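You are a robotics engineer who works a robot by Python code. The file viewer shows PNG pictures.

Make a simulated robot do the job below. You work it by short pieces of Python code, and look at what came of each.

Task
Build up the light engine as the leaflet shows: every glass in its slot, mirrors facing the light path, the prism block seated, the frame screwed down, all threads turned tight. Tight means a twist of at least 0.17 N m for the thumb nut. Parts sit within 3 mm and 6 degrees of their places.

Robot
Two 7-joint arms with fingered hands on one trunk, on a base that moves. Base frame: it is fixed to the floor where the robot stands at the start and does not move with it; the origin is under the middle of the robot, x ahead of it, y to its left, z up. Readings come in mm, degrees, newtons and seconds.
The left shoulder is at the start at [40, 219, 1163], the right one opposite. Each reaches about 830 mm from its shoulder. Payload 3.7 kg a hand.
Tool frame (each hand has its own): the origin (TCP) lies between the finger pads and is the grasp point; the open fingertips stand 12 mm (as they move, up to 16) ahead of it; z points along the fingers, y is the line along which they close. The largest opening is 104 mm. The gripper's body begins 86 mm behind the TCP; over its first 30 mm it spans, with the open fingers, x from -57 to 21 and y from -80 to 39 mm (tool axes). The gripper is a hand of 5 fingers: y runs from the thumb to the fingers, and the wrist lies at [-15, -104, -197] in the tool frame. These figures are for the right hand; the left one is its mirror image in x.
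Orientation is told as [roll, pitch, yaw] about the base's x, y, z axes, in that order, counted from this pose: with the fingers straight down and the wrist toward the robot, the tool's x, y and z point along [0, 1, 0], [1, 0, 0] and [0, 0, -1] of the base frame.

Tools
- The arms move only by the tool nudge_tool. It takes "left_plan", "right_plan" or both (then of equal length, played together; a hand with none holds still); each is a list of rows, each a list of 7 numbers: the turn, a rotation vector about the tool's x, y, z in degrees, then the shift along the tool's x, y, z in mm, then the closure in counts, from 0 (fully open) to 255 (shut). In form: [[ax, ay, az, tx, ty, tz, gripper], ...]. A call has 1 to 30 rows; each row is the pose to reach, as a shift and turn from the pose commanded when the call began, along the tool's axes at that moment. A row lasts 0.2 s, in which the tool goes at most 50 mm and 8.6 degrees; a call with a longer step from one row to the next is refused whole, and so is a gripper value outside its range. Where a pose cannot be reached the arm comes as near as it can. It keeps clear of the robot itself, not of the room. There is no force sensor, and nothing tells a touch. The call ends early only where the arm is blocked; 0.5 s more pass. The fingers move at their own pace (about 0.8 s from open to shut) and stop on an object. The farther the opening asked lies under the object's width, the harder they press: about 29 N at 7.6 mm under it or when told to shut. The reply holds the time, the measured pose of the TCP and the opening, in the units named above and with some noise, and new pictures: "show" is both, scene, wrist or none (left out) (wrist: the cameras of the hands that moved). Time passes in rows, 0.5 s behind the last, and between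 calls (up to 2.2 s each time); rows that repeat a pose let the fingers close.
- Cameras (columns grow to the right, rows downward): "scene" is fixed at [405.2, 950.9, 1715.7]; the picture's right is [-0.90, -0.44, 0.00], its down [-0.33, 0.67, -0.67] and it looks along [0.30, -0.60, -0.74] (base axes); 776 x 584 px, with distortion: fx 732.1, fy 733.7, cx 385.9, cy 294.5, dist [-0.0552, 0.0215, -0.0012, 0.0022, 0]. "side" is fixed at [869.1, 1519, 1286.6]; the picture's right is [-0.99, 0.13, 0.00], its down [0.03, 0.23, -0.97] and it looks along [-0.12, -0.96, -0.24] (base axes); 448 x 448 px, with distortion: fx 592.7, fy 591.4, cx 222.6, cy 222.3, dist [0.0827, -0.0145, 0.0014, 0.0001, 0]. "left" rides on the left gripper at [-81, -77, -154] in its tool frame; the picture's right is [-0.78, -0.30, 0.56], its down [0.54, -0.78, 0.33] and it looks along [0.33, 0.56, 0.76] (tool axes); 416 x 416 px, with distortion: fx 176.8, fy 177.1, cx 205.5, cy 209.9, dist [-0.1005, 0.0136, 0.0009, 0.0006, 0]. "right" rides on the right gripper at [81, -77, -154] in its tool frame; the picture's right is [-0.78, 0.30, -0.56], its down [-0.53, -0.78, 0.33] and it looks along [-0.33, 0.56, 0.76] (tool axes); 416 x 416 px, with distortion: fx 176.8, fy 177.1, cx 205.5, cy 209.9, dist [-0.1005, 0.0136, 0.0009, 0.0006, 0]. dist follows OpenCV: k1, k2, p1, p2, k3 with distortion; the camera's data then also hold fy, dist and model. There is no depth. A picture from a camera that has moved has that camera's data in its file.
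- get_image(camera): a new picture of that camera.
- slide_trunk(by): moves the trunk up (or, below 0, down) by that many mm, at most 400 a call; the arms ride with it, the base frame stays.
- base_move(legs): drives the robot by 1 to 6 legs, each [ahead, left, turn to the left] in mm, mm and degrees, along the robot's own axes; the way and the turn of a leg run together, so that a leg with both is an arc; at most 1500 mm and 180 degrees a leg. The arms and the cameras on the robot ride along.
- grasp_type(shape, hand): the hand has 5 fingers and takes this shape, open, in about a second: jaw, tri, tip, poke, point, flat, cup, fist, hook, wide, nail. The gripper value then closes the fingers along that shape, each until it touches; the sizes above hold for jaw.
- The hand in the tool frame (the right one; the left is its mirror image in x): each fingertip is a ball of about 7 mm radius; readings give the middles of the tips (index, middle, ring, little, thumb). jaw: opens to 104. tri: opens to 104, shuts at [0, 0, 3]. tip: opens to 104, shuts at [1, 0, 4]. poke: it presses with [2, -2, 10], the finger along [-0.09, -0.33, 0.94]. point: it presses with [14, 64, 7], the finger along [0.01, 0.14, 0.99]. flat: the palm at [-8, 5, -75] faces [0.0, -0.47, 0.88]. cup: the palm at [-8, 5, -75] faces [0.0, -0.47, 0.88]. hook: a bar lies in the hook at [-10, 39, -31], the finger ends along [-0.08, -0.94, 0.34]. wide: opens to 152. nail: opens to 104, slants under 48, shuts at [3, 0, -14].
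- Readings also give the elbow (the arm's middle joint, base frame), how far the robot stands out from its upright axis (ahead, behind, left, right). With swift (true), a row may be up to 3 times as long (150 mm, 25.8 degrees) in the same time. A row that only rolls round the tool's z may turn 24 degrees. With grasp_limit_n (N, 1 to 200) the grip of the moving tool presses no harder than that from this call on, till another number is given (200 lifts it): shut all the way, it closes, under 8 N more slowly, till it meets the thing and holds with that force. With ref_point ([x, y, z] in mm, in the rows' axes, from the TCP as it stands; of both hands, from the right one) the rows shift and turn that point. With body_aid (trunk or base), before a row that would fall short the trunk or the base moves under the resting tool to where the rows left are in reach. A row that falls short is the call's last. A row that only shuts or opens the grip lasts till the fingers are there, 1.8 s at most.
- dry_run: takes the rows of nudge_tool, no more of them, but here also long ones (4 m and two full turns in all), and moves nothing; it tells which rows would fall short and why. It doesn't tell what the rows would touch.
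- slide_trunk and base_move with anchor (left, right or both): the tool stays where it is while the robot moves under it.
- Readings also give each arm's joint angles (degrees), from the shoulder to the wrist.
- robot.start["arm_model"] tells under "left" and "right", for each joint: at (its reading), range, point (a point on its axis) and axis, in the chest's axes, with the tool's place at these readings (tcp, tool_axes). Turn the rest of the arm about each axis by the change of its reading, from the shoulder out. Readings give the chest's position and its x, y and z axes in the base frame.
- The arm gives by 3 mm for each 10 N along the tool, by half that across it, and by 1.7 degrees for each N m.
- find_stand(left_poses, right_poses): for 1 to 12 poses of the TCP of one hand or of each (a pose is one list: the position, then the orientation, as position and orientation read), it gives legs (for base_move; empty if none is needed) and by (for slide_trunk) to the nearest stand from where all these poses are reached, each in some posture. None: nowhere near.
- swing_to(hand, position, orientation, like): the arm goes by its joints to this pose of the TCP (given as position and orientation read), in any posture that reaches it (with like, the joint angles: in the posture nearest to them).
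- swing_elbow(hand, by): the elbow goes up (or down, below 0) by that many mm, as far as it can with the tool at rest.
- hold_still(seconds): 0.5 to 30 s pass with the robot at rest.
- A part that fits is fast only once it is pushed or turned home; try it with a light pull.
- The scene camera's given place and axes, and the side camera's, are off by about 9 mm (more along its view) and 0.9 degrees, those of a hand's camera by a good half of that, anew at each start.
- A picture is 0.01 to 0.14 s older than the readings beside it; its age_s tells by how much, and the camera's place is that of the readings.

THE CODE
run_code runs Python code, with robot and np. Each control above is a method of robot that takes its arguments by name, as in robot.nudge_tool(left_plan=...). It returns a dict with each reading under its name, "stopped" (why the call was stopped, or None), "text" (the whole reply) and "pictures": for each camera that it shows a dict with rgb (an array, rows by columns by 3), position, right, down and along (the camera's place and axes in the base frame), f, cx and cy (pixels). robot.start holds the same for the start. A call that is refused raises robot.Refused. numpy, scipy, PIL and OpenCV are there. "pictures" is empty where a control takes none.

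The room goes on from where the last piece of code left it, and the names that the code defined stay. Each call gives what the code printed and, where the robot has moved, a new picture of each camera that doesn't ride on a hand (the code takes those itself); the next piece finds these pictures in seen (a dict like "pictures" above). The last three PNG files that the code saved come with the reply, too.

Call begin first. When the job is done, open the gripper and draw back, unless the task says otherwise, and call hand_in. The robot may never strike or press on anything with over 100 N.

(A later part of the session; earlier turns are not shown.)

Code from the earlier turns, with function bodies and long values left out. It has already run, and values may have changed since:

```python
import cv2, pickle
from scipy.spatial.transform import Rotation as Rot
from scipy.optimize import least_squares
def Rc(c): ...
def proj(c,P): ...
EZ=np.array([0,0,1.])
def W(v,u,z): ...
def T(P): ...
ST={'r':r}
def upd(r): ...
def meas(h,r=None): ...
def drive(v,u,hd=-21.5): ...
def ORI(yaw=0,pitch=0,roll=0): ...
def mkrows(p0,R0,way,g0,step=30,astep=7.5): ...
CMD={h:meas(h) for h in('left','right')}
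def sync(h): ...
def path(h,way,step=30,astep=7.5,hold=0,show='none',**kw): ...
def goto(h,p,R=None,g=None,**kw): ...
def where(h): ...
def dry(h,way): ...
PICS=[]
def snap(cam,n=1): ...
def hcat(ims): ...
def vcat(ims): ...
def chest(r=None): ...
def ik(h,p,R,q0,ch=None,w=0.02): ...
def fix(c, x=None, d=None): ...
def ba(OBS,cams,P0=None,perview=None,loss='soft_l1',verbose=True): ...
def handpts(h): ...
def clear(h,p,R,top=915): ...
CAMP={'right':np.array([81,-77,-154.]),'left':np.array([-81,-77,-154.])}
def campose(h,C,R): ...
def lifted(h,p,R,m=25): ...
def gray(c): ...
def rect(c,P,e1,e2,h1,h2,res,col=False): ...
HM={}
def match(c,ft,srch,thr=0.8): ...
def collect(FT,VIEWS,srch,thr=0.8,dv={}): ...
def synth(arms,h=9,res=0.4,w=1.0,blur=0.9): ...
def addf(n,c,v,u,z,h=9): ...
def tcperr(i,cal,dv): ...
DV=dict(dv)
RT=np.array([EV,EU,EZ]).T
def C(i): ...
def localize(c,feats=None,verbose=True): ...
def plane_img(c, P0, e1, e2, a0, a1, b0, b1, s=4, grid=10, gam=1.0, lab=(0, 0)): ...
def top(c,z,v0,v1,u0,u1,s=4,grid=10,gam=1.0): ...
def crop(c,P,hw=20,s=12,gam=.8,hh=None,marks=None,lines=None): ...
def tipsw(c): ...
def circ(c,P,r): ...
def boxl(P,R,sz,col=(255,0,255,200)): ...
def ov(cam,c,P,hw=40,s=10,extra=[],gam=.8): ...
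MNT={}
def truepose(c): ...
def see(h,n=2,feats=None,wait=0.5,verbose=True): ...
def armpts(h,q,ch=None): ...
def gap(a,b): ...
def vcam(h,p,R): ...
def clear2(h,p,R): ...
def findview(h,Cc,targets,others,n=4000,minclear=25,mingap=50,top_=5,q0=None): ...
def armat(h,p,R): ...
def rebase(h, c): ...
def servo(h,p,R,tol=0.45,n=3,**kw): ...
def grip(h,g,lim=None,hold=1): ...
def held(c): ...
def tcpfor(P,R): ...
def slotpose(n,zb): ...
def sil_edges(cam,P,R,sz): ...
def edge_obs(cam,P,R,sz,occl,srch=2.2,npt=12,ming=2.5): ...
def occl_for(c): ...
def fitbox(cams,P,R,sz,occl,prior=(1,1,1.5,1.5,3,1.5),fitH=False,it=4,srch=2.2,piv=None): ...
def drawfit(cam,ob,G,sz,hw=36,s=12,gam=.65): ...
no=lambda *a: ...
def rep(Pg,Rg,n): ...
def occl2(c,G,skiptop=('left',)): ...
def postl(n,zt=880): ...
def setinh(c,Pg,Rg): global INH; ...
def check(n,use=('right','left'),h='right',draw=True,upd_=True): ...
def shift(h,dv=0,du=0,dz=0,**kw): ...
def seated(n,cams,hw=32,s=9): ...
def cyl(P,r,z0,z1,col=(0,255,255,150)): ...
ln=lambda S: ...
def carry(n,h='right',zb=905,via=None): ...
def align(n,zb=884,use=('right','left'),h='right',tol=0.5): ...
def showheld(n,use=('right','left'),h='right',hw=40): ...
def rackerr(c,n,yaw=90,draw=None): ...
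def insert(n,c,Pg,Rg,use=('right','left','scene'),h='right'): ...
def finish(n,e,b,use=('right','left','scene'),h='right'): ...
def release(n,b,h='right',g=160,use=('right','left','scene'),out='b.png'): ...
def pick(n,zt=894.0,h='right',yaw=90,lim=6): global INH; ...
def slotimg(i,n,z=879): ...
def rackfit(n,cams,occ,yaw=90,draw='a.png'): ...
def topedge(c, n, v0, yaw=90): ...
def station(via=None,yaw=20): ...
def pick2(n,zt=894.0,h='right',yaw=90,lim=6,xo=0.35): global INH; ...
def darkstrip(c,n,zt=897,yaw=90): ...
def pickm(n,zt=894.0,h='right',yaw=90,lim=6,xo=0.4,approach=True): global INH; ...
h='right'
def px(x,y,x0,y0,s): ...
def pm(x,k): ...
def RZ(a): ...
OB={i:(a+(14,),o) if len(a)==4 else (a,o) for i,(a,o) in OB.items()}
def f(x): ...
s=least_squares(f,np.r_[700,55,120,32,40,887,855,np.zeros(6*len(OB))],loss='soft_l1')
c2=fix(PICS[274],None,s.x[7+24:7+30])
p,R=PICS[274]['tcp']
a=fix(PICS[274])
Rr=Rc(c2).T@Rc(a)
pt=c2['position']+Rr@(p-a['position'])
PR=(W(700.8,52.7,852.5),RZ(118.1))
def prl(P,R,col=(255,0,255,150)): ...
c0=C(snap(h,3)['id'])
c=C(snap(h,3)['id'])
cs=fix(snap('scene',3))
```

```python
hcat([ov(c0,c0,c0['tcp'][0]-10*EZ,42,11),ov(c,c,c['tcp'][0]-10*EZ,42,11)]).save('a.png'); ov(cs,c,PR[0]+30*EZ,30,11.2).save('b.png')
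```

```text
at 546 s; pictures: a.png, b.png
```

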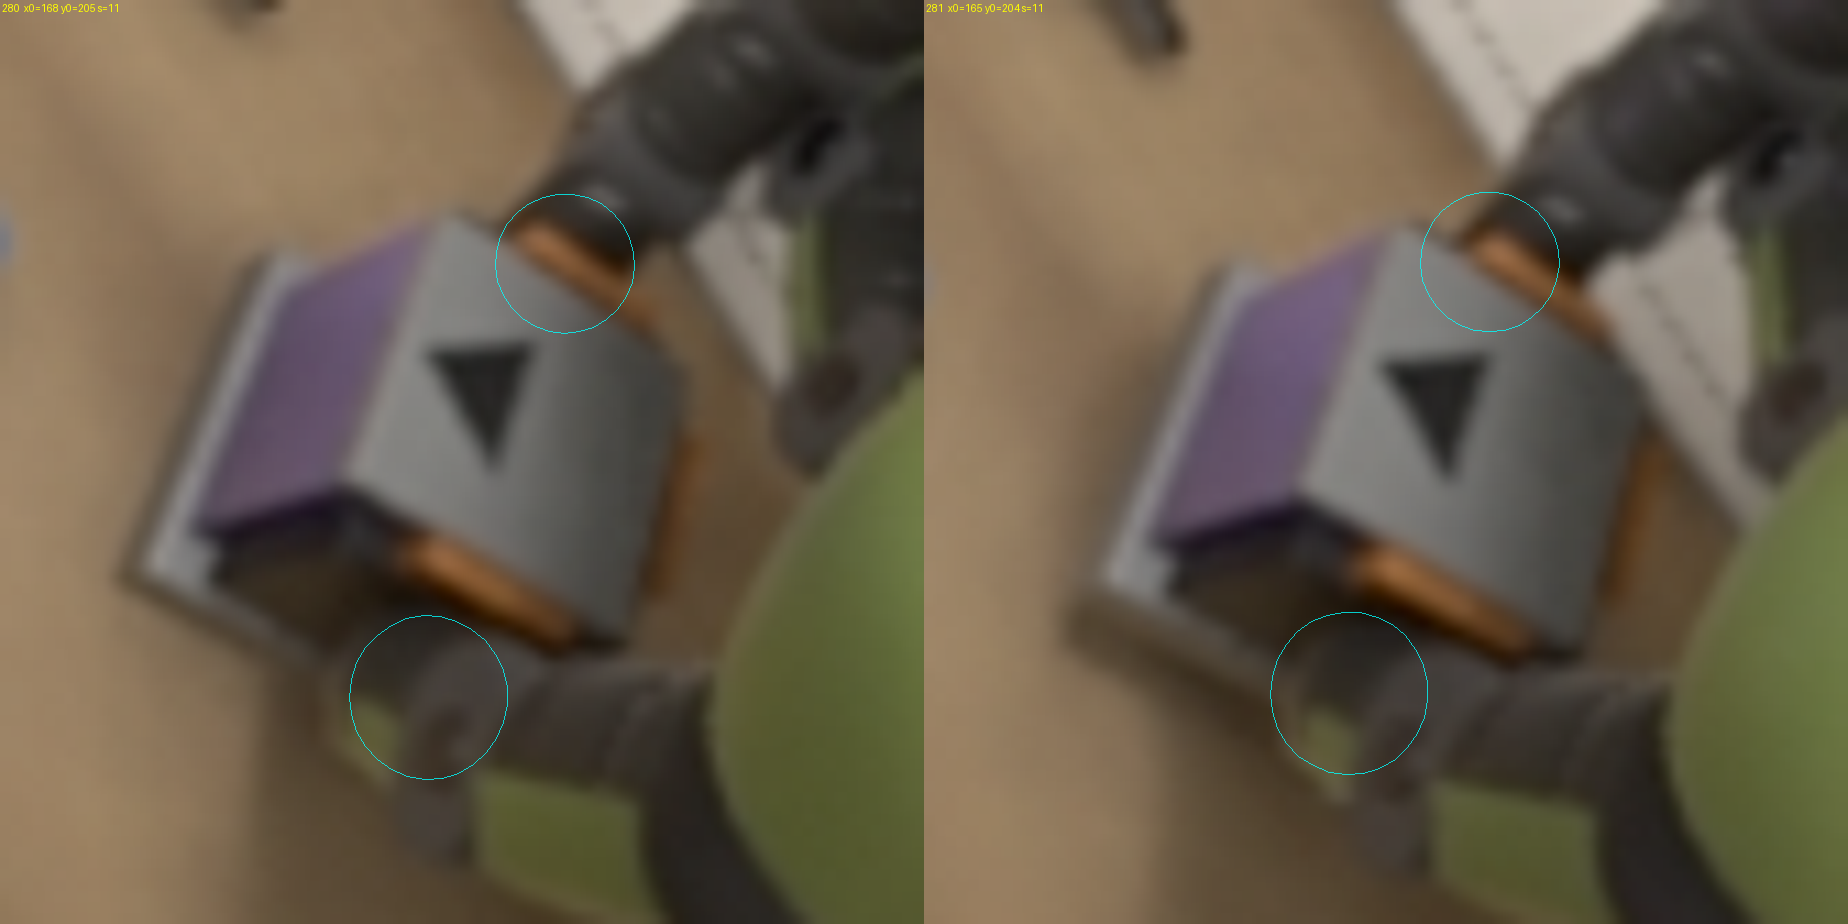

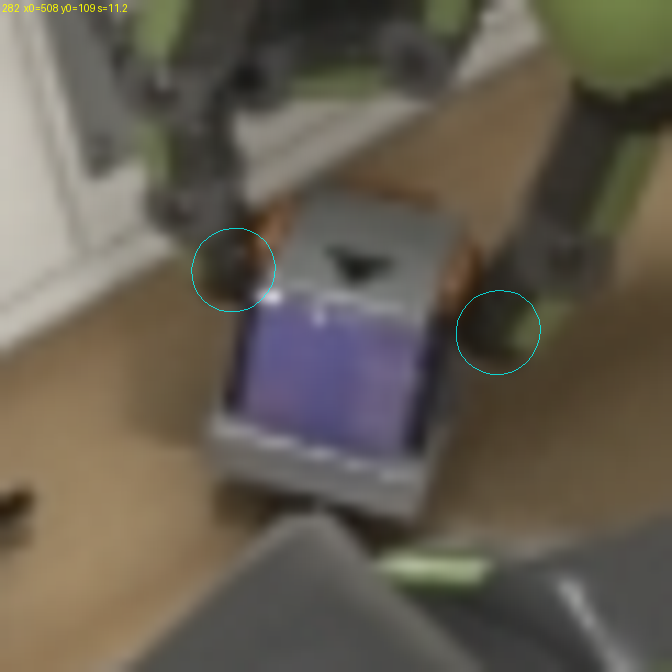

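```python
shift(h,0,0,40,step=10); path(h,[(W(690,45,1000),ORI(28)),(W(520,-20,1020),ORI(45))],step=25); where(h)
Sc=W(525.25,765.26,860)
cand=[]
for i,p_ in enumerate(PICS):
    if p_['cam'] in HM and i in DV:
        cc=C(i); X=(Sc-cc['position'])@Rc(cc).T
        if X[2]<=0: continue
        uv=proj(cc,[Sc+W(a,b,0) for a in(-25,0,25) for b in(-25,0,25)])
        if uv.min()<5 or uv.max()>410 or np.hypot(X[0],X[1])>1.5*X[2]: continue
        if HM[p_['cam']][uv[:,1].astype(int),uv[:,0].astype(int)].any(): continue
        cand.append((round(np.linalg.norm(X)),i,p_['cam'],T(cc['position']).round(0)))
cand.sort(key=lambda t:t[0])
for x in cand[:45]: print(x)
```

```text
right T [ 518.39  -21.16 1019.4 ] ori [-0.1  -0.1  44.85] open 30.6 err [-1.61 -1.16 -0.6 ] [-0.   -0.14 -0.15] q [115.7, 69.8, -105.4, 119.5, 98.7, -56.4, 5.1] elb [ 251. -313. 1197.]
(183, 188, 'right', array([ 482.,  780., 1037.]))
(190, 220, 'right', array([ 487.,  718., 1040.]))
(193, 242, 'right', array([ 532.,  827., 1043.]))
(194, 157, 'right', array([ 487.,  822., 1042.]))
(196, 185, 'right', array([ 483.,  781., 1051.]))
(202, 155, 'right', array([ 487.,  823., 1050.]))
(202, 264, 'left', array([ 525.,  701., 1052.]))
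(203, 218, 'right', array([ 486.,  719., 1054.]))
(206, 240, 'right', array([ 532.,  827., 1056.]))
(207, 183, 'right', array([ 483.,  779., 1062.]))
(207, 184, 'right', array([ 483.,  780., 1062.]))
(208, 152, 'right', array([ 488.,  823., 1057.]))
(213, 216, 'right', array([ 485.,  717., 1064.]))
(214, 217, 'right', array([ 486.,  717., 1064.]))
(216, 262, 'left', array([ 526.,  700., 1066.]))
(217, 150, 'right', array([ 488.,  824., 1066.]))
(217, 151, 'right', array([ 487.,  822., 1066.]))
(217, 238, 'right', array([ 533.,  827., 1067.]))
(217, 239, 'right', array([ 533.,  827., 1067.]))
(222, 181, 'right', array([ 483.,  780., 1078.]))
(226, 261, 'left', array([ 527.,  702., 1077.]))
(228, 180, 'right', array([ 480.,  781., 1083.]))
(230, 214, 'right', array([ 487.,  720., 1082.]))
(232, 236, 'right', array([ 533.,  827., 1083.]))
(234, 9, 'right', array([ 509.,  778., 1093.]))
(234, 148, 'right', array([ 488.,  823., 1084.]))
(236, 11, 'right', array([ 506.,  797., 1094.]))
(236, 235, 'right', array([ 530.,  827., 1088.]))
(237, 12, 'right', array([ 486.,  748., 1093.]))
(237, 213, 'right', array([ 487.,  717., 1089.]))
(239, 10, 'right', array([ 571.,  775., 1094.]))
(242, 147, 'right', array([ 486.,  827., 1091.]))
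(242, 258, 'left', array([ 527.,  701., 1093.]))
(249, 257, 'left', array([ 526.,  701., 1100.]))
(250, 191, 'right', array([ 483.,  780., 1106.]))
(252, 132, 'right', array([ 526.,  940., 1042.]))
(256, 222, 'right', array([ 486.,  718., 1108.]))
(259, 243, 'right', array([ 531.,  826., 1111.]))
(261, 35, 'left', array([ 463.,  787., 1112.]))
(261, 160, 'right', array([ 487.,  822., 1112.]))
(262, 34, 'left', array([ 490.,  825., 1113.]))
(263, 129, 'right', array([ 525.,  940., 1056.]))
(268, 245, 'left', array([ 429.,  700., 1101.]))
(269, 108, 'right', array([ 525.,  958., 1049.]))
(269, 266, 'left', array([ 524.,  700., 1121.]))
at 550 s; pictures: scene, side
```

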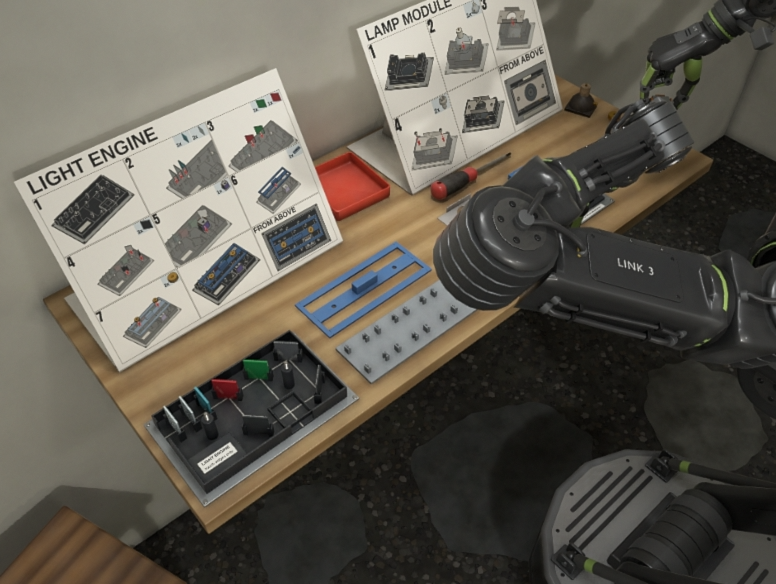

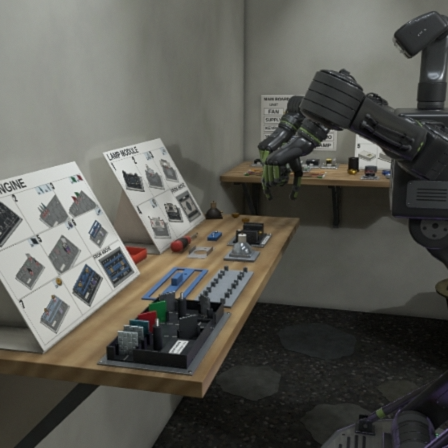

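```python
ids=[188,220,242,264,10,132]
ims=[top(C(i),858.8,490,560,730,800,9,5,.55) for i in ids]
vcat([hcat(ims[:3]),hcat(ims[3:])]).save('a.png')
```

```text
at 550 s; pictures: a.png
```

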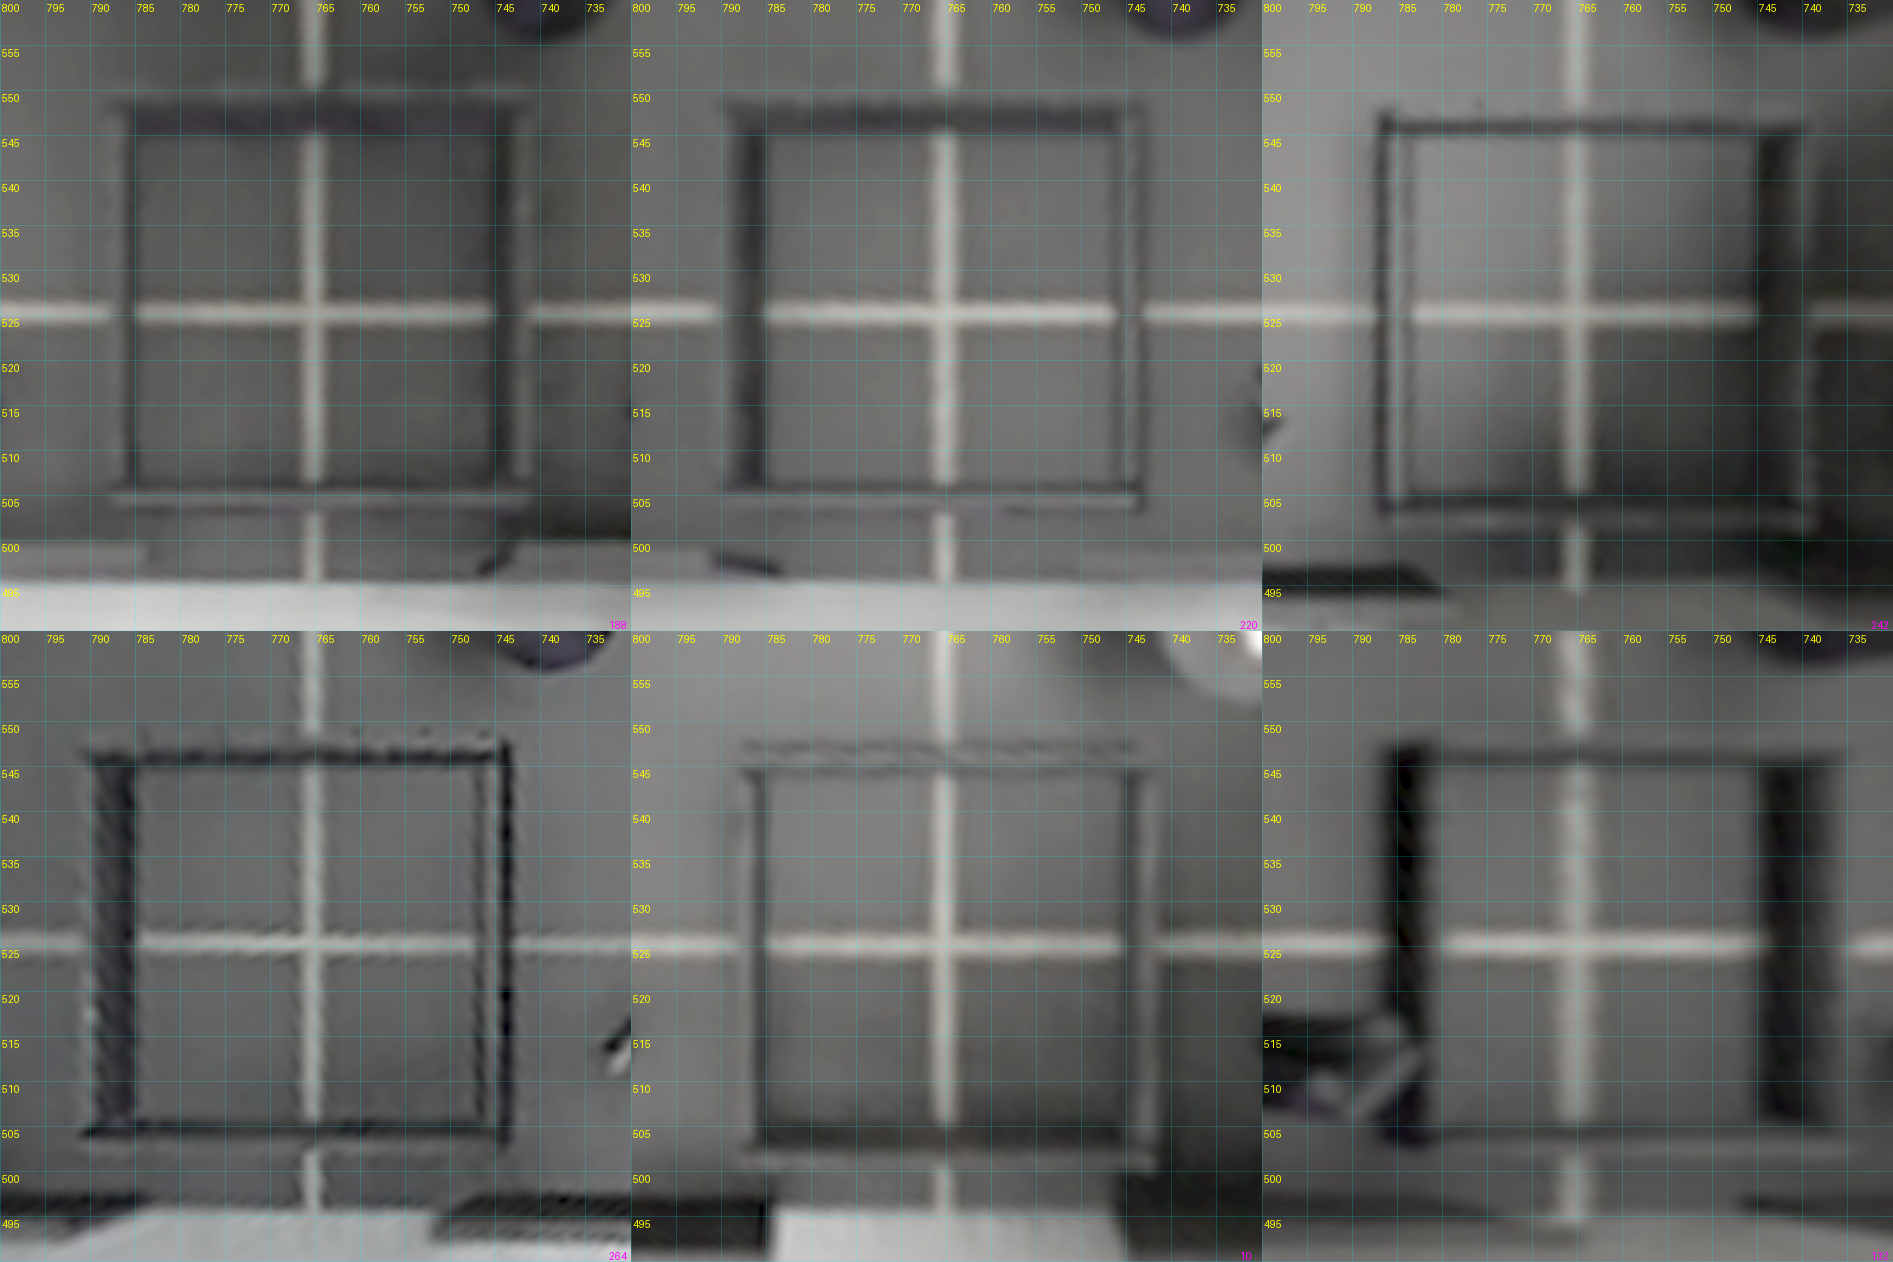

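```python
drive(88,800,-22.35); sync('left'); sync('right')
path('left',[(W(440,1100,1040),ORI(10)),(W(380,1250,1040),ORI(20))],step=35); where('left')
print(dry(h,[(W(520,700,990),ORI(80)),(W(525,765,960),ORI(90)),(W(525,765,889),ORI(90))])); where(h)
```

```text
robot at [ 91.18 806.99   0.  ] -21.9
left T [ 440.48 1000.13 1034.1 ] ori [ 0.3  -0.1  17.65] open 35.7 err [  60.48 -249.87   -5.9 ] [ 0.32  0.   -2.35] q [123.1, 53.6, -100.8, 144.0, 78.8, -94.1, 104.8] elb [ 303. 1270. 1252.]
every row is in reach
right fingertips at the last pose, as now bent (base frame): [[786.0, 529.0, 885.0], [785.0, 504.0, 949.0], [799.0, 496.0, 956.0], [810.0, 490.0, 961.0], [769.0, 486.0, 887.0]]
right T [ 522.15  591.38 1020.2 ] ori [ 0.    0.   44.95] open 30.2 err [0.08 1.12 1.7 ] [-0.07  0.07 -0.  ] q [115.7, 69.9, -105.4, 119.6, 98.6, -56.4, 5.2] elb [ 254.  297. 1197.]
at 555 s; pictures: scene, side
```

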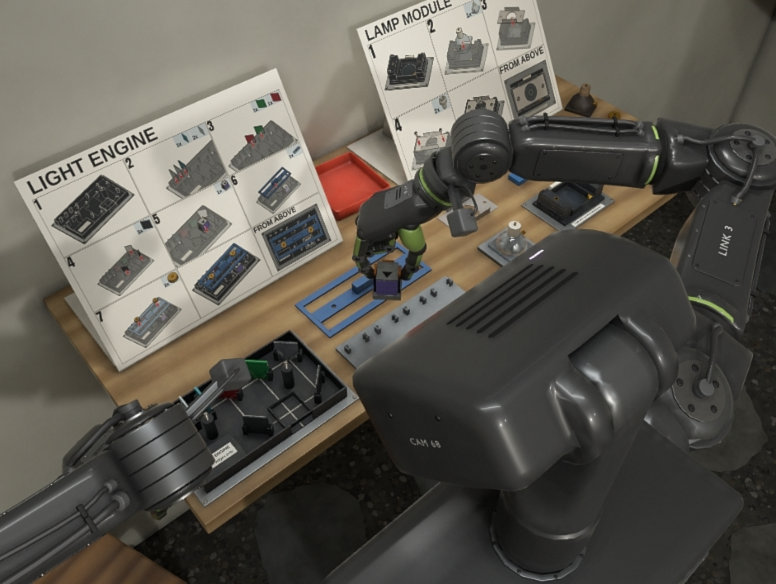

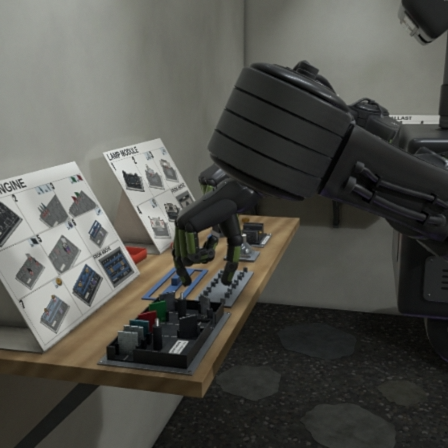

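```python
sync('left')
_path=path
def path(h,way,**kw):
    r=_path(h,way,**kw); e=np.linalg.norm(meas(h)[0]-CMD[h][0])
    if e>8: print('SHORT by',round(e),h); sync(h)
    return r
oth=[armat('right',W(525,765,z),ORI(90)) for z in(889,960)]
tg=[W(525,765,860),W(525,765,940),W(505,790,860),W(545,790,900)]
res={}
for cp in [(430,880,950),(450,900,985),(520,930,980),(590,900,990),(410,850,920)]:
    print(cp); res[cp]=findview('left',W(*cp),tg,oth,n=2500,top_=3,mingap=40,q0=ST['r']['left_joint angles'])
```

```text
(430, 880, 950)
0 cands
(450, 900, 985)
0 cands
(520, 930, 980)
0 cands
(590, 900, 990)
0 cands
(410, 850, 920)
0 cands
at 555 s; pictures: none, as the robot has not moved
```

```python
def findview2(h,box,targets,others,n=30000,minclear=22,mingap=35,top_=6,q0=None,score=None,yr=(-130,60),pr=(-60,45),rr=(-50,60),seed=0):
    rng=np.random.default_rng(seed); out=[]; s=1 if h=='left' else -1
    dm=cv2.distanceTransform(1-HM[h],cv2.DIST_L2,3); targets=np.array(targets); c,r=handpts(h); base=vcam(h,np.zeros(3),np.eye(3))
    for k in range(n):
        Cc=W(*[rng.uniform(*b) for b in box])
        e=(s*rng.uniform(*yr),rng.uniform(*pr),s*rng.uniform(*rr)); R=ORI(*e); p=Cc-R@CAMP[h]
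        X=(targets-Cc)@(MNT[h][1]@R.T).T
        if (X[:,2]<=0).any() or (np.hypot(X[:,0],X[:,1])>1.6*X[:,2]).any(): continue
        cl=clear2(h,p,R)
        if cl<minclear: continue
        uv=proj(vcam(h,p,R),targets)
        if uv.min()<20 or uv.max()>396 or dm[uv[:,1].astype(int),uv[:,0].astype(int)].min()<12: continue
        g_=min([gap((p+c@R.T,r),o) for o in others]+[999])
        if g_<mingap: continue
        out.append((np.linalg.norm(targets[0]-Cc)+0.5*(abs(e[1])+abs(e[2]))+(score(T(Cc)) if score else 0),e,p,R,cl,g_,uv.mean(0),Cc))
    out.sort(key=lambda t:t[0]); res=[]
    for o in out[:150]:
        q,er=ik(h,o[2],o[3],q0 or ST['r'][h+'_joint angles'])
        if er>0.1 or abs(q[5])>108 or q[3]>140: continue
        g2=min([gap(armpts(h,q),x) for x in others]+[999])
        if g2>mingap-10:
            res.append((o[2],o[3],q)); print(len(res)-1,np.round(o[1]),'tcp',T(o[2]).round(0),'cam',T(o[7]).round(0),'clear',round(o[4]),'gap',round(g2),'uv',o[6].round(0),q.round(0))
            if len(res)>=top_: break
    print(len(out),'cands'); return res
res=findview2('left',[(380,640),(840,1020),(900,1100)],tg,oth,n=40000,top_=8)
```

```text
0 [-75. -15.  51.] tcp [637. 889. 963.] cam [450. 926. 976.] clear 29 gap 39 uv [303.  74.] [ 104.   43. -124.  119.   -5.  -36.   56.]
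1 [-50.  -5.  23.] tcp [615. 920. 955.] cam [ 457.  899. 1059.] clear 25 gap 70 uv [332. 111.] [ 111.   41. -118.  114.   52.  -43.   38.]
2 [-25. -32.  -7.] tcp [605. 856. 970.] cam [ 442.  866. 1068.] clear 28 gap 50 uv [342. 271.] [  91.   47. -105.  122.   10.  -43.   93.]
3 [-56.  19.  38.] tcp [614. 925. 964.] cam [ 456.  877. 1057.] clear 27 gap 39 uv [267.  53.] [ 113.   28. -117.  108.   65.  -62.   15.]
4 [-126.  -17.   35.] tcp [703. 747. 958.] cam [ 634.  916. 1011.] clear 23 gap 49 uv [334.  82.] [  96.    4. -131.   38.   16.   64.   44.]
5 [-32. -26.  10.] tcp [599. 896. 973.] cam [ 433.  875. 1063.] clear 33 gap 65 uv [368. 208.] [ 102.   47. -113.  126.   19.  -51.   81.]
6 [-73.  -4.  47.] tcp [651. 908. 979.] cam [ 467.  937. 1018.] clear 50 gap 54 uv [303.  47.] [ 116.   38. -130.  115.   22.  -30.   39.]
7 [-107.   -9.   33.] tcp [697. 804. 965.] cam [ 578.  933. 1036.] clear 33 gap 41 uv [321.  88.] [ 111.   17. -135.   71.   12.   33.   52.]
154 cands
at 555 s; pictures: none, as the robot has not moved
```

```python
pv,Rv,qv=res[0]
way=[(W(560,990,1030),ORI(-20,0,10)),(pv+W(0,30,40),Rv),(pv,Rv)]
print(dry('left',way))
# check the swept clearance
p0,R0=CMD['left']; rows=mkrows(p0,R0,[(w[0],w[1],None) for w in way],0); print(min(clear2('left',p,R) for p,R,_ in rows))
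path('left',way,step=30); where('left')
path(h,[(W(520,700,995),ORI(80)),(W(525,765,965),ORI(90))],step=25); where(h)
c=see(h,3); cl=see('left',3,wait=0); cs=fix(snap('scene',3))
P=c['true'][0]-12*EZ
hcat([crop(c,P,42,11),crop(cl,P,42,11)]).save('a.png'); crop(cs,P,30,14).save('b.png')
```

```text
every row is in reach
left fingertips at the last pose, as now bent (base frame): [[924.0, 554.0, 966.0], [895.0, 597.0, 995.0], [900.0, 605.0, 1013.0], [903.0, 608.0, 1024.0], [931.0, 605.0, 952.0]]
0.4946635407444546
left T [633.84 888.79 962.5 ] ori [ 50.5  -15.5  -74.95] open 35.7 err [-2.72 -0.57 -0.35] [-0.1   0.27 -0.06] q [89.3, 47.7, -105.2, 119.8, 5.8, -37.2, 35.0] elb [ 356. 1251. 1136.]
right T [525.04 765.78 965.6 ] ori [ 0.2   0.   89.75] open 29.7 err [0.04 0.78 0.6 ] [ 0.    0.2  -0.25] q [99.9, 38.7, -99.1, 103.0, 116.0, -52.9, -32.9] elb [ 393.  409. 1183.]
pic 283 right true [526.01 766.12 966.21] minus cmd [1.01 1.12 1.21] [-0.07  0.22 -0.17] open 29.7
pic 284 left true [633.48 889.28 962.09] minus cmd [-3.08 -0.08 -0.76] [-0.06  0.42  0.03] open 35.7
at 562 s; pictures: scene, side, a.png, b.png
```

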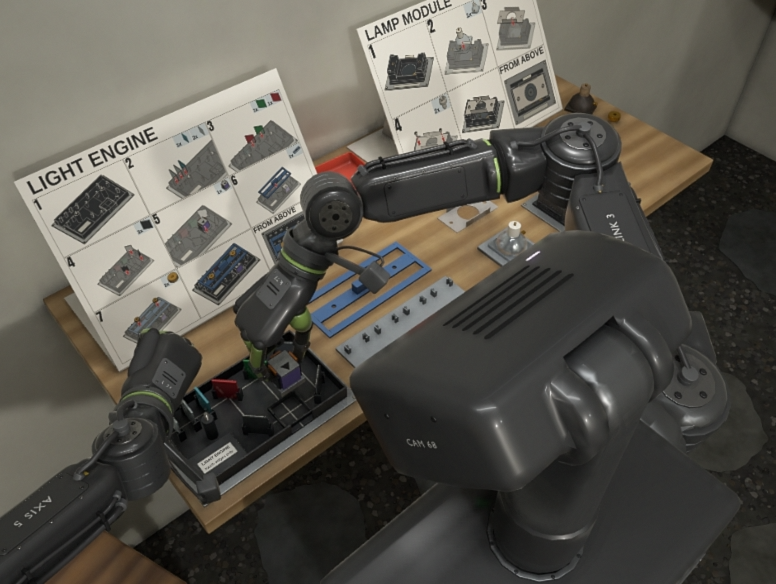

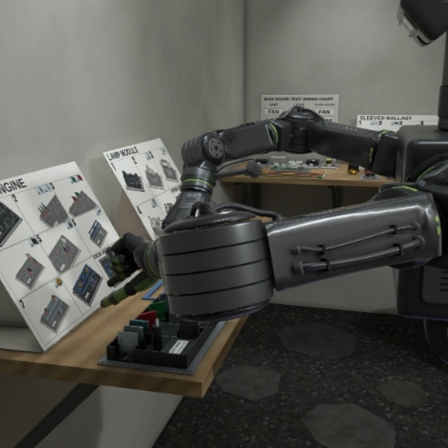

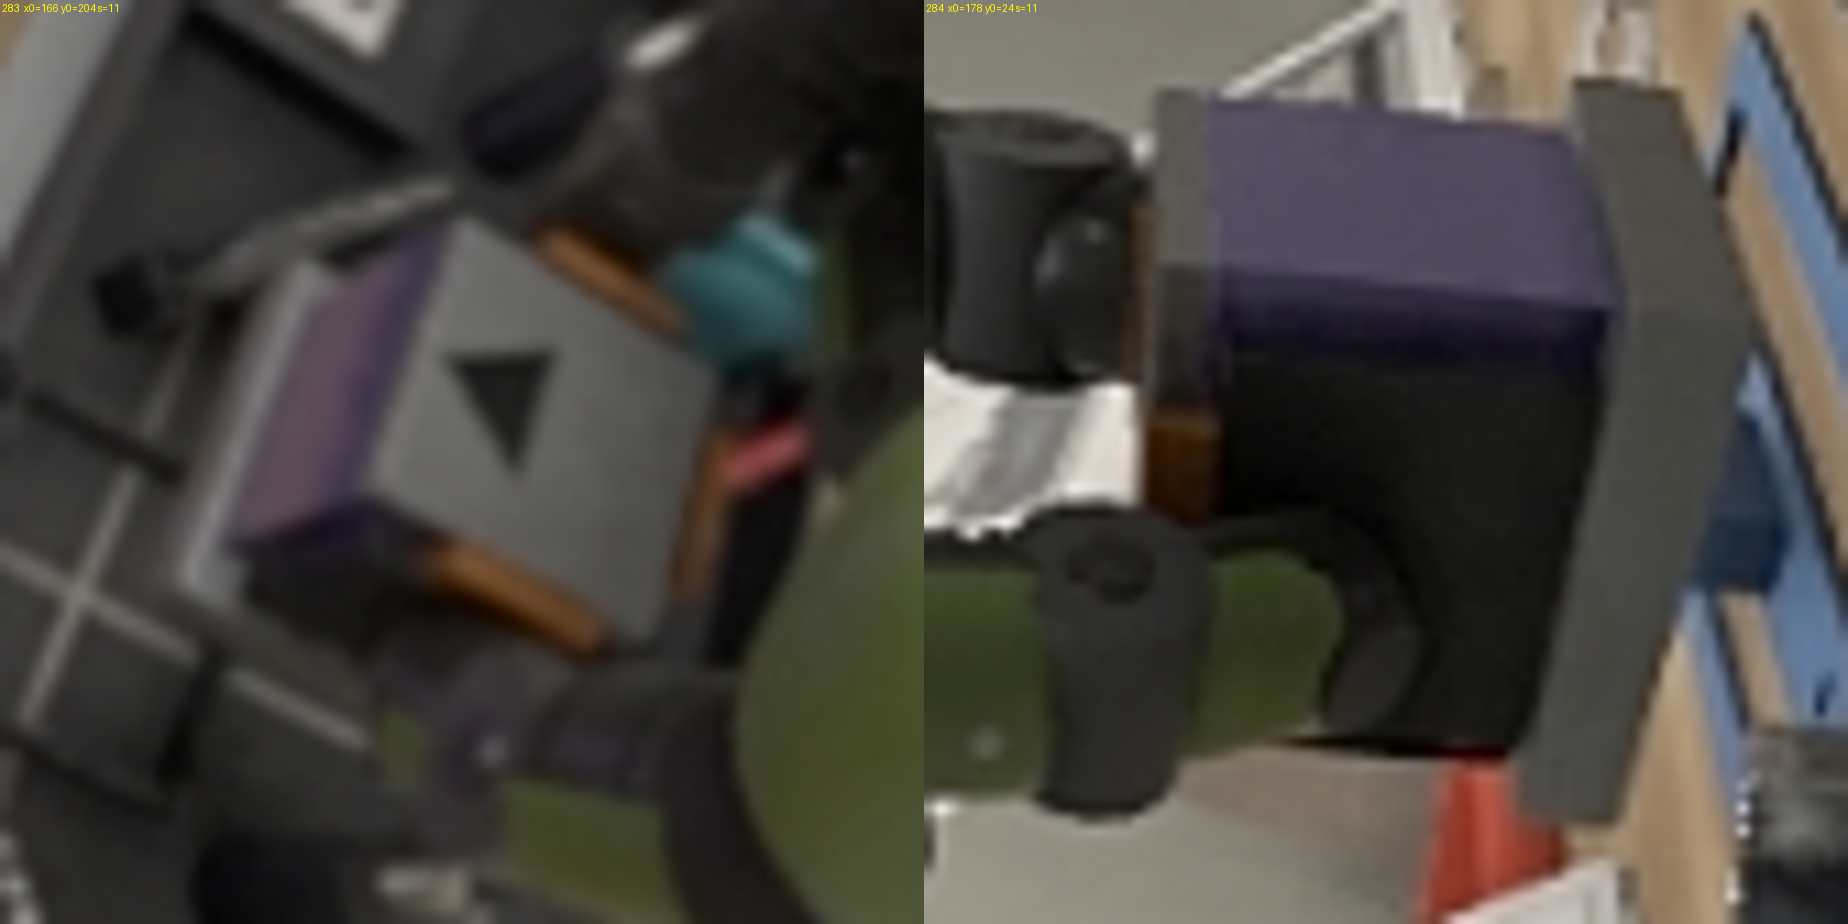

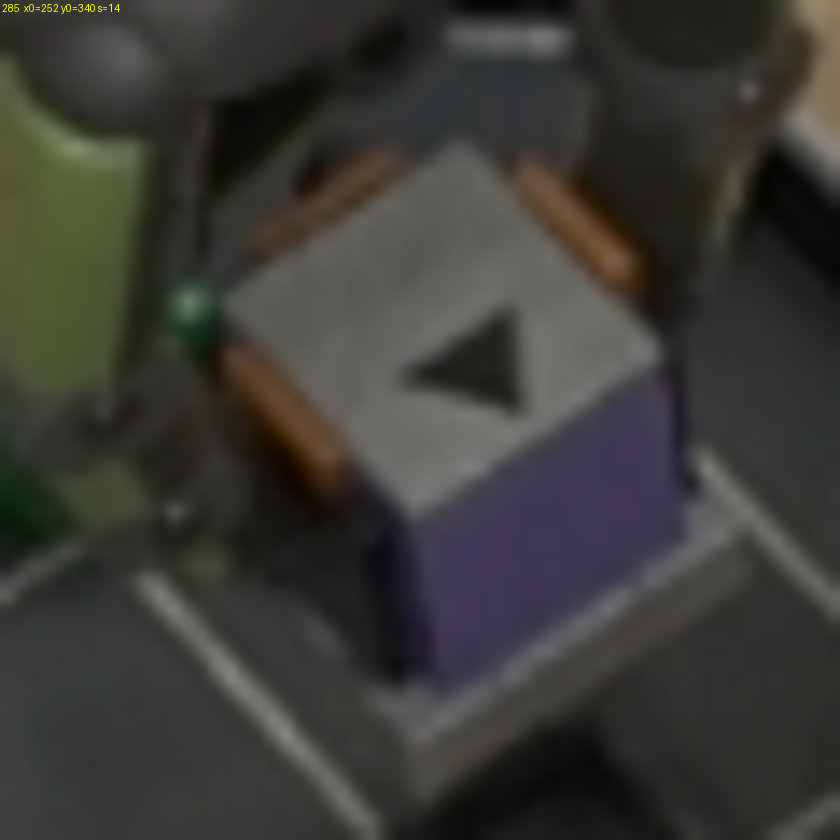

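```python
OB2=[(c,(166,204,0,0,11),{('t',1,1):(368,492),('t',1,-1):(463,218),('t',-1,-1):(718,372),('t',-1,1):(640,648),('b',1,1):(178,585),('b',1,-1):(300,262)},.4),
(cl,(178,24,924,0,11),{('t',1,-1):(1163,265),('t',1,1):(1157,88),('u',1,1):(1678,90),('b',1,1):(1574,82),('u',1,-1):(1752,330),('u',-1,-1):(1612,822),('b',-1,-1):(1510,815)},.5),
(cs,(252,340,0,0,14),{('t',1,-1):(412,520),('t',1,1):(662,355),('t',-1,1):(462,143),('t',-1,-1):(222,300),('b',1,-1):(408,755),('b',1,1):(748,520),('u',1,-1):(418,803),('u',1,1):(752,570)},.5)]
def pm2(x,k):
    at,ab,tb,H=x[6:10]; s,z={'t':(at/2,H),'b':(ab/2,tb),'u':(ab/2,0)}[k[0]]
    return W(*x[:3])+RT@Rot.from_rotvec(np.radians(x[3:6])).as_matrix()@Rot.from_euler('z',180,degrees=True).as_matrix()@[s*k[1],s*k[2],z]
def f(x):
    r=[]
    for cc,(x0,y0,ox,oy,sc),o,sg in OB2:
        for k,(a,b) in o.items(): r+=list((proj(cc,pm2(x,k))[0]-px(a-ox,b-oy,x0,y0,sc))/sg)
    return np.array(r)
s=least_squares(f,np.r_[525,765,935,0,0,0,30,38,6,38],loss='soft_l1'); print(s.x,np.sqrt(np.diag(np.linalg.inv(s.jac.T@s.jac))),(s.fun*.45).round(1))
x=s.x; PB=W(*x[:3]); RB=RT@Rot.from_rotvec(np.radians(x[3:6])).as_matrix()@Rot.from_euler('z',180,degrees=True).as_matrix(); PD=x[6:10]
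def prl(P,R,col=(255,0,255,150)):
    return boxl(P+R@[0,0,PD[2]/2],R,(PD[1],PD[1],PD[2]),(0,255,255,150))+boxl(P+R@[0,0,(PD[2]+PD[3])/2],R,(PD[0],PD[0],PD[3]-PD[2]),col)
setinh(c,PB,RB)
hcat([crop(c,P,42,11,lines=prl(PB,RB)),crop(cl,P,42,11,lines=prl(PB,RB))]).save('a.png')
```

```text
[524.98 763.92 935.3   -0.67  -4.07  -0.    29.11  36.99   7.72  38.33] [0.22 0.32 0.4  0.57 0.59 0.52 0.4  0.29 0.61 0.52] [ 0.2  0.6  0.5 -0.4 -0.3 -1.2  0.5 -0.6 -0.5 -0.1  0.1 -0.1  0.5  0.8  0.7  0.1  0.1  0.1  0.5 -0.8  0.5 -0.1 -1.2  0.  -0.5 -0.4 -0.4 -0.4  0.4 -0.9  1.
 -0.6 -0.3  0.1  0.8 -0.6 -0.2  0.5  0.5 -0.8 -0.2  0.2]
INH [ 0.9  -2.16 30.91] [-179.28    0.26   -6.72]
at 562 s; pictures: a.png
```

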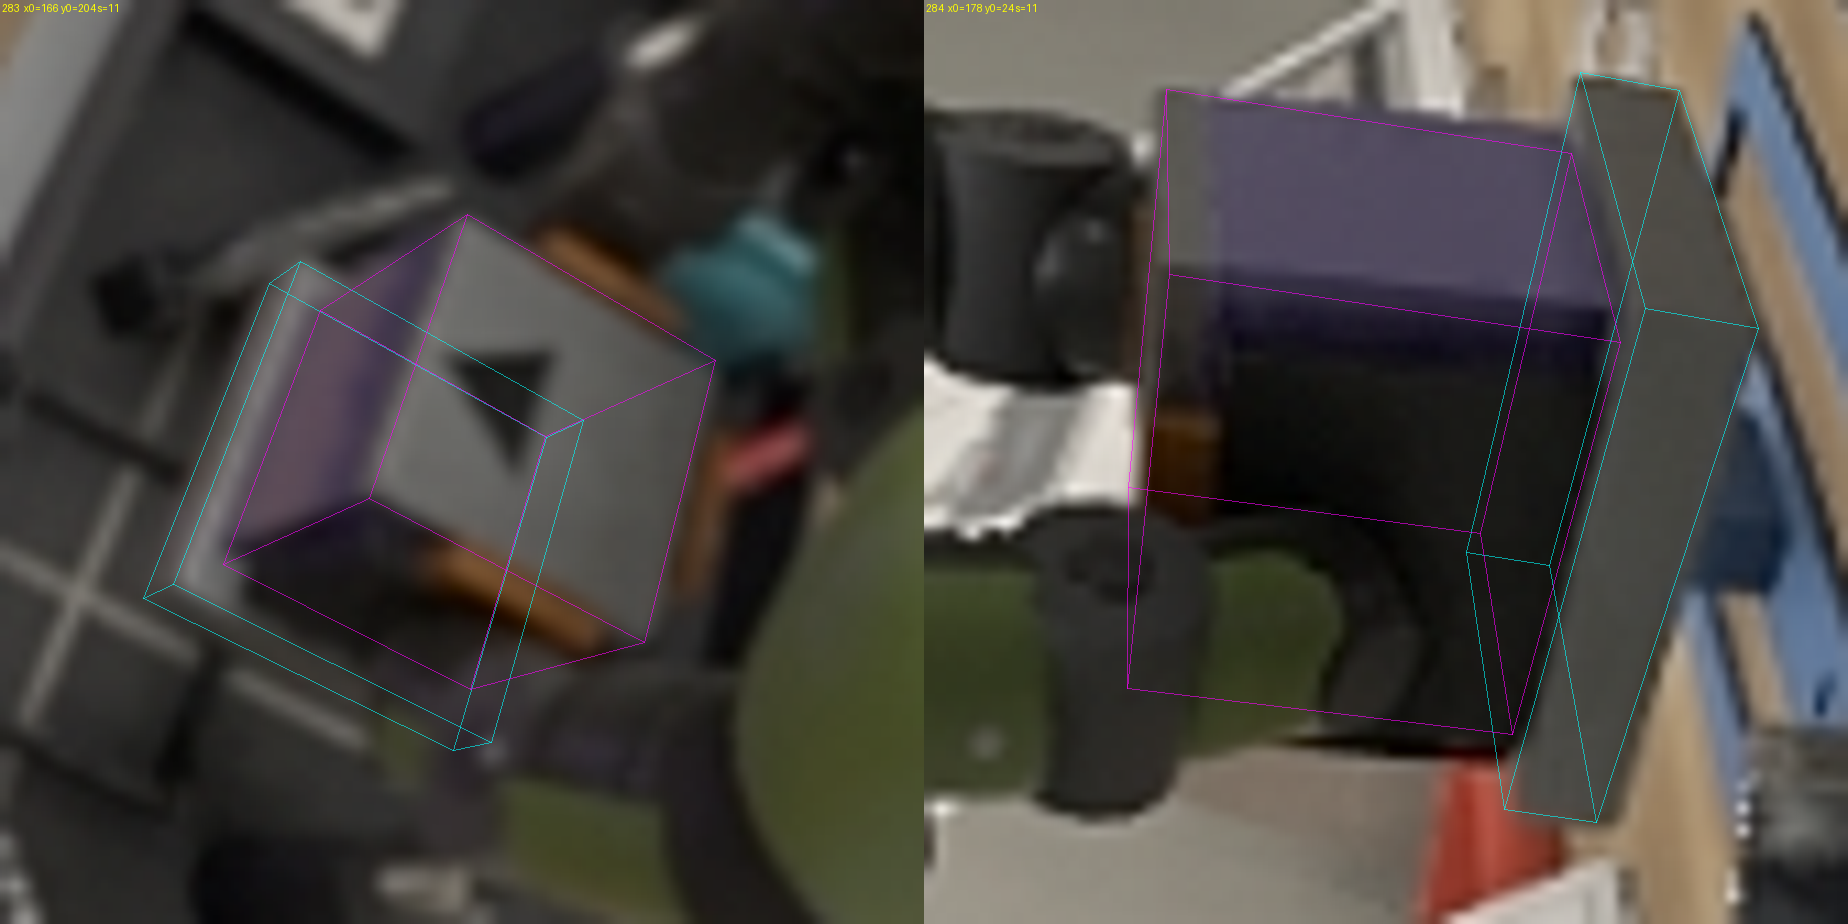

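```python
OB2[0][2].update({('c',1,1):(228,545),('c',1,-1):(330,292)}); OB2[1][2].update({('c',1,-1):(1612,312),('c',1,1):(1575,133)}); OB2[2][2].update({('c',1,-1):(443,693),('c',1,1):(688,535)})
def loc3(dm,k):
    at,ab,tb,H,off=dm; s,z,o={'t':(at/2,H,off),'c':(at/2,tb,off),'b':(ab/2,tb,0),'u':(ab/2,0,0)}[k[0]]
    return np.array([s*k[1]+o,s*k[2],z])
def f(x):
    r=[]; dm=x[6:11]; P=W(*x[:3]); R=RT@Rot.from_rotvec(np.radians(x[3:6])).as_matrix()@Rot.from_euler('z',180,degrees=True).as_matrix()
    for cc,(x0,y0,ox,oy,sc),o,sg in OB2:
        for k,(a,b) in o.items(): r+=list((proj(cc,P+R@loc3(dm,k))[0]-px(a-ox,b-oy,x0,y0,sc))/sg)
    P=W(*x[11:14]); R=RZ(x[14])
    for j,(i,((x0,y0,ox,oy,sc),o)) in enumerate(OB.items()):
        d=x[15+6*j:21+6*j]; cc=fix(PICS[i],None,d); r+=list(d/np.array([.1]*3+[1]*3))
        for k,(a,b) in o.items(): r+=list((proj(cc,P+R@loc3(dm,k))[0]-px(a-ox,b-oy,x0,y0,sc))/.5)
    return np.array(r)
s=least_squares(f,np.r_[525,765,935,0,0,0,30,38,6,38,0,701,53,851,118,np.zeros(6*len(OB))],loss='soft_l1'); print(s.x[:15],np.sqrt(np.diag(np.linalg.inv(s.jac.T@s.jac)))[:15],np.abs(s.fun).max())
x=s.x; PB=W(*x[:3]); RB=RT@Rot.from_rotvec(np.radians(x[3:6])).as_matrix()@Rot.from_euler('z',180,degrees=True).as_matrix(); PD=x[6:11]
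def prl(P,R,col=(255,0,255,150)):
    return boxl(P+R@[0,0,PD[2]/2],R,(PD[1],PD[1],PD[2]),(0,255,255,150))+boxl(P+R@[PD[4],0,(PD[2]+PD[3])/2],R,(PD[0],PD[0],PD[3]-PD[2]),col)
setinh(c,PB,RB)
hcat([crop(c,P,42,11,lines=prl(PB,RB)),crop(cl,P,42,11,lines=prl(PB,RB))]).save('a.png')
```

```text
[524.87 764.24 934.9   -0.13  -2.19   0.16  29.19  36.99   8.07  38.74   1.29 700.08  51.92 851.75 117.6 ] [0.22 0.32 0.29 0.48 0.49 0.49 0.24 0.24 0.35 0.39 0.26 0.94 0.65 1.56 0.46] 3.749271470018627
INH [ 1.02 -1.84 31.32] [-179.91    0.52   -3.79]
at 562 s; pictures: a.png
```

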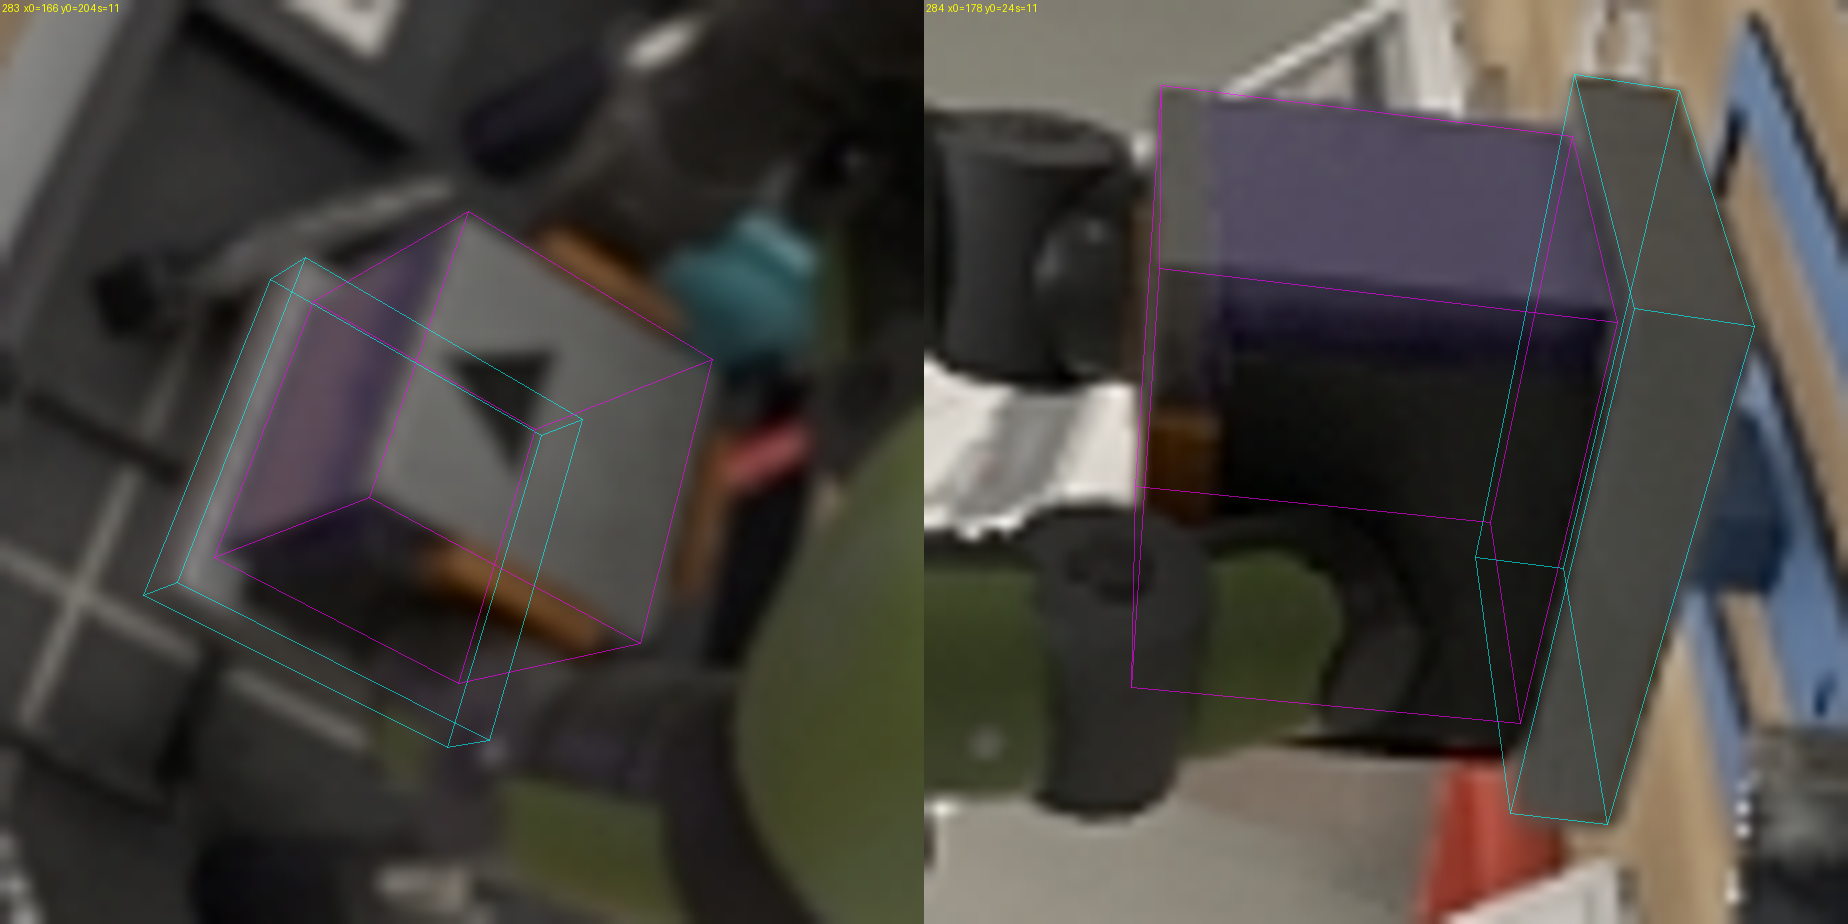

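```python
SC=np.array([525.25,765.26])
def seatl(): 
    return [([W(SC[0]+a*20,SC[1]+b*20,z) for a,b in[(1,1),(1,-1),(-1,-1),(-1,1),(1,1)]],(255,255,0,150)) for z in(864.8,)]
def showp(hw=42,s=11):
    c=see(h,3,verbose=False); cl=see('left',3,wait=0,verbose=False); cs=fix(snap('scene',3)); G=held(c)
    print('base',T(G[0]),'rot',np.degrees(Rot.from_matrix(RT.T@G[1]@RZ(180).T@RT).as_rotvec()),'open',ST['r'][h+'_opening'],c['tips'][0],c['tips'][4])
    P=G[0]+15*EZ; L=prl(*G)+seatl()
    hcat([crop(c,P,hw,s,.6,lines=L),crop(cl,P,hw,s,.6,lines=L)]).save('a.png'); crop(cs,P,36,14,.6,lines=L).save('b.png')
    return c,T(G[0])
rebase(h,c); goto(h,*tcpfor(W(*SC,900),RZ(180)),step=10)
c,b=showp(); rebase(h,c); goto(h,*tcpfor(W(*SC,878),RZ(180)),step=4)
c,b=showp()
```

```text
base [525.64 764.3  900.01] rot [-0.21 -0.33  0.51] open 29.7 [0.0, 21.9, 4.1] [-1.6, -23.8, 3.7]
base [524.87 766.15 877.51] rot [0.22 0.11 0.01] open 29.7 [0.0, 21.9, 4.1] [-1.6, -23.8, 3.7]
at 566 s; pictures: scene, side, a.png, b.png
```

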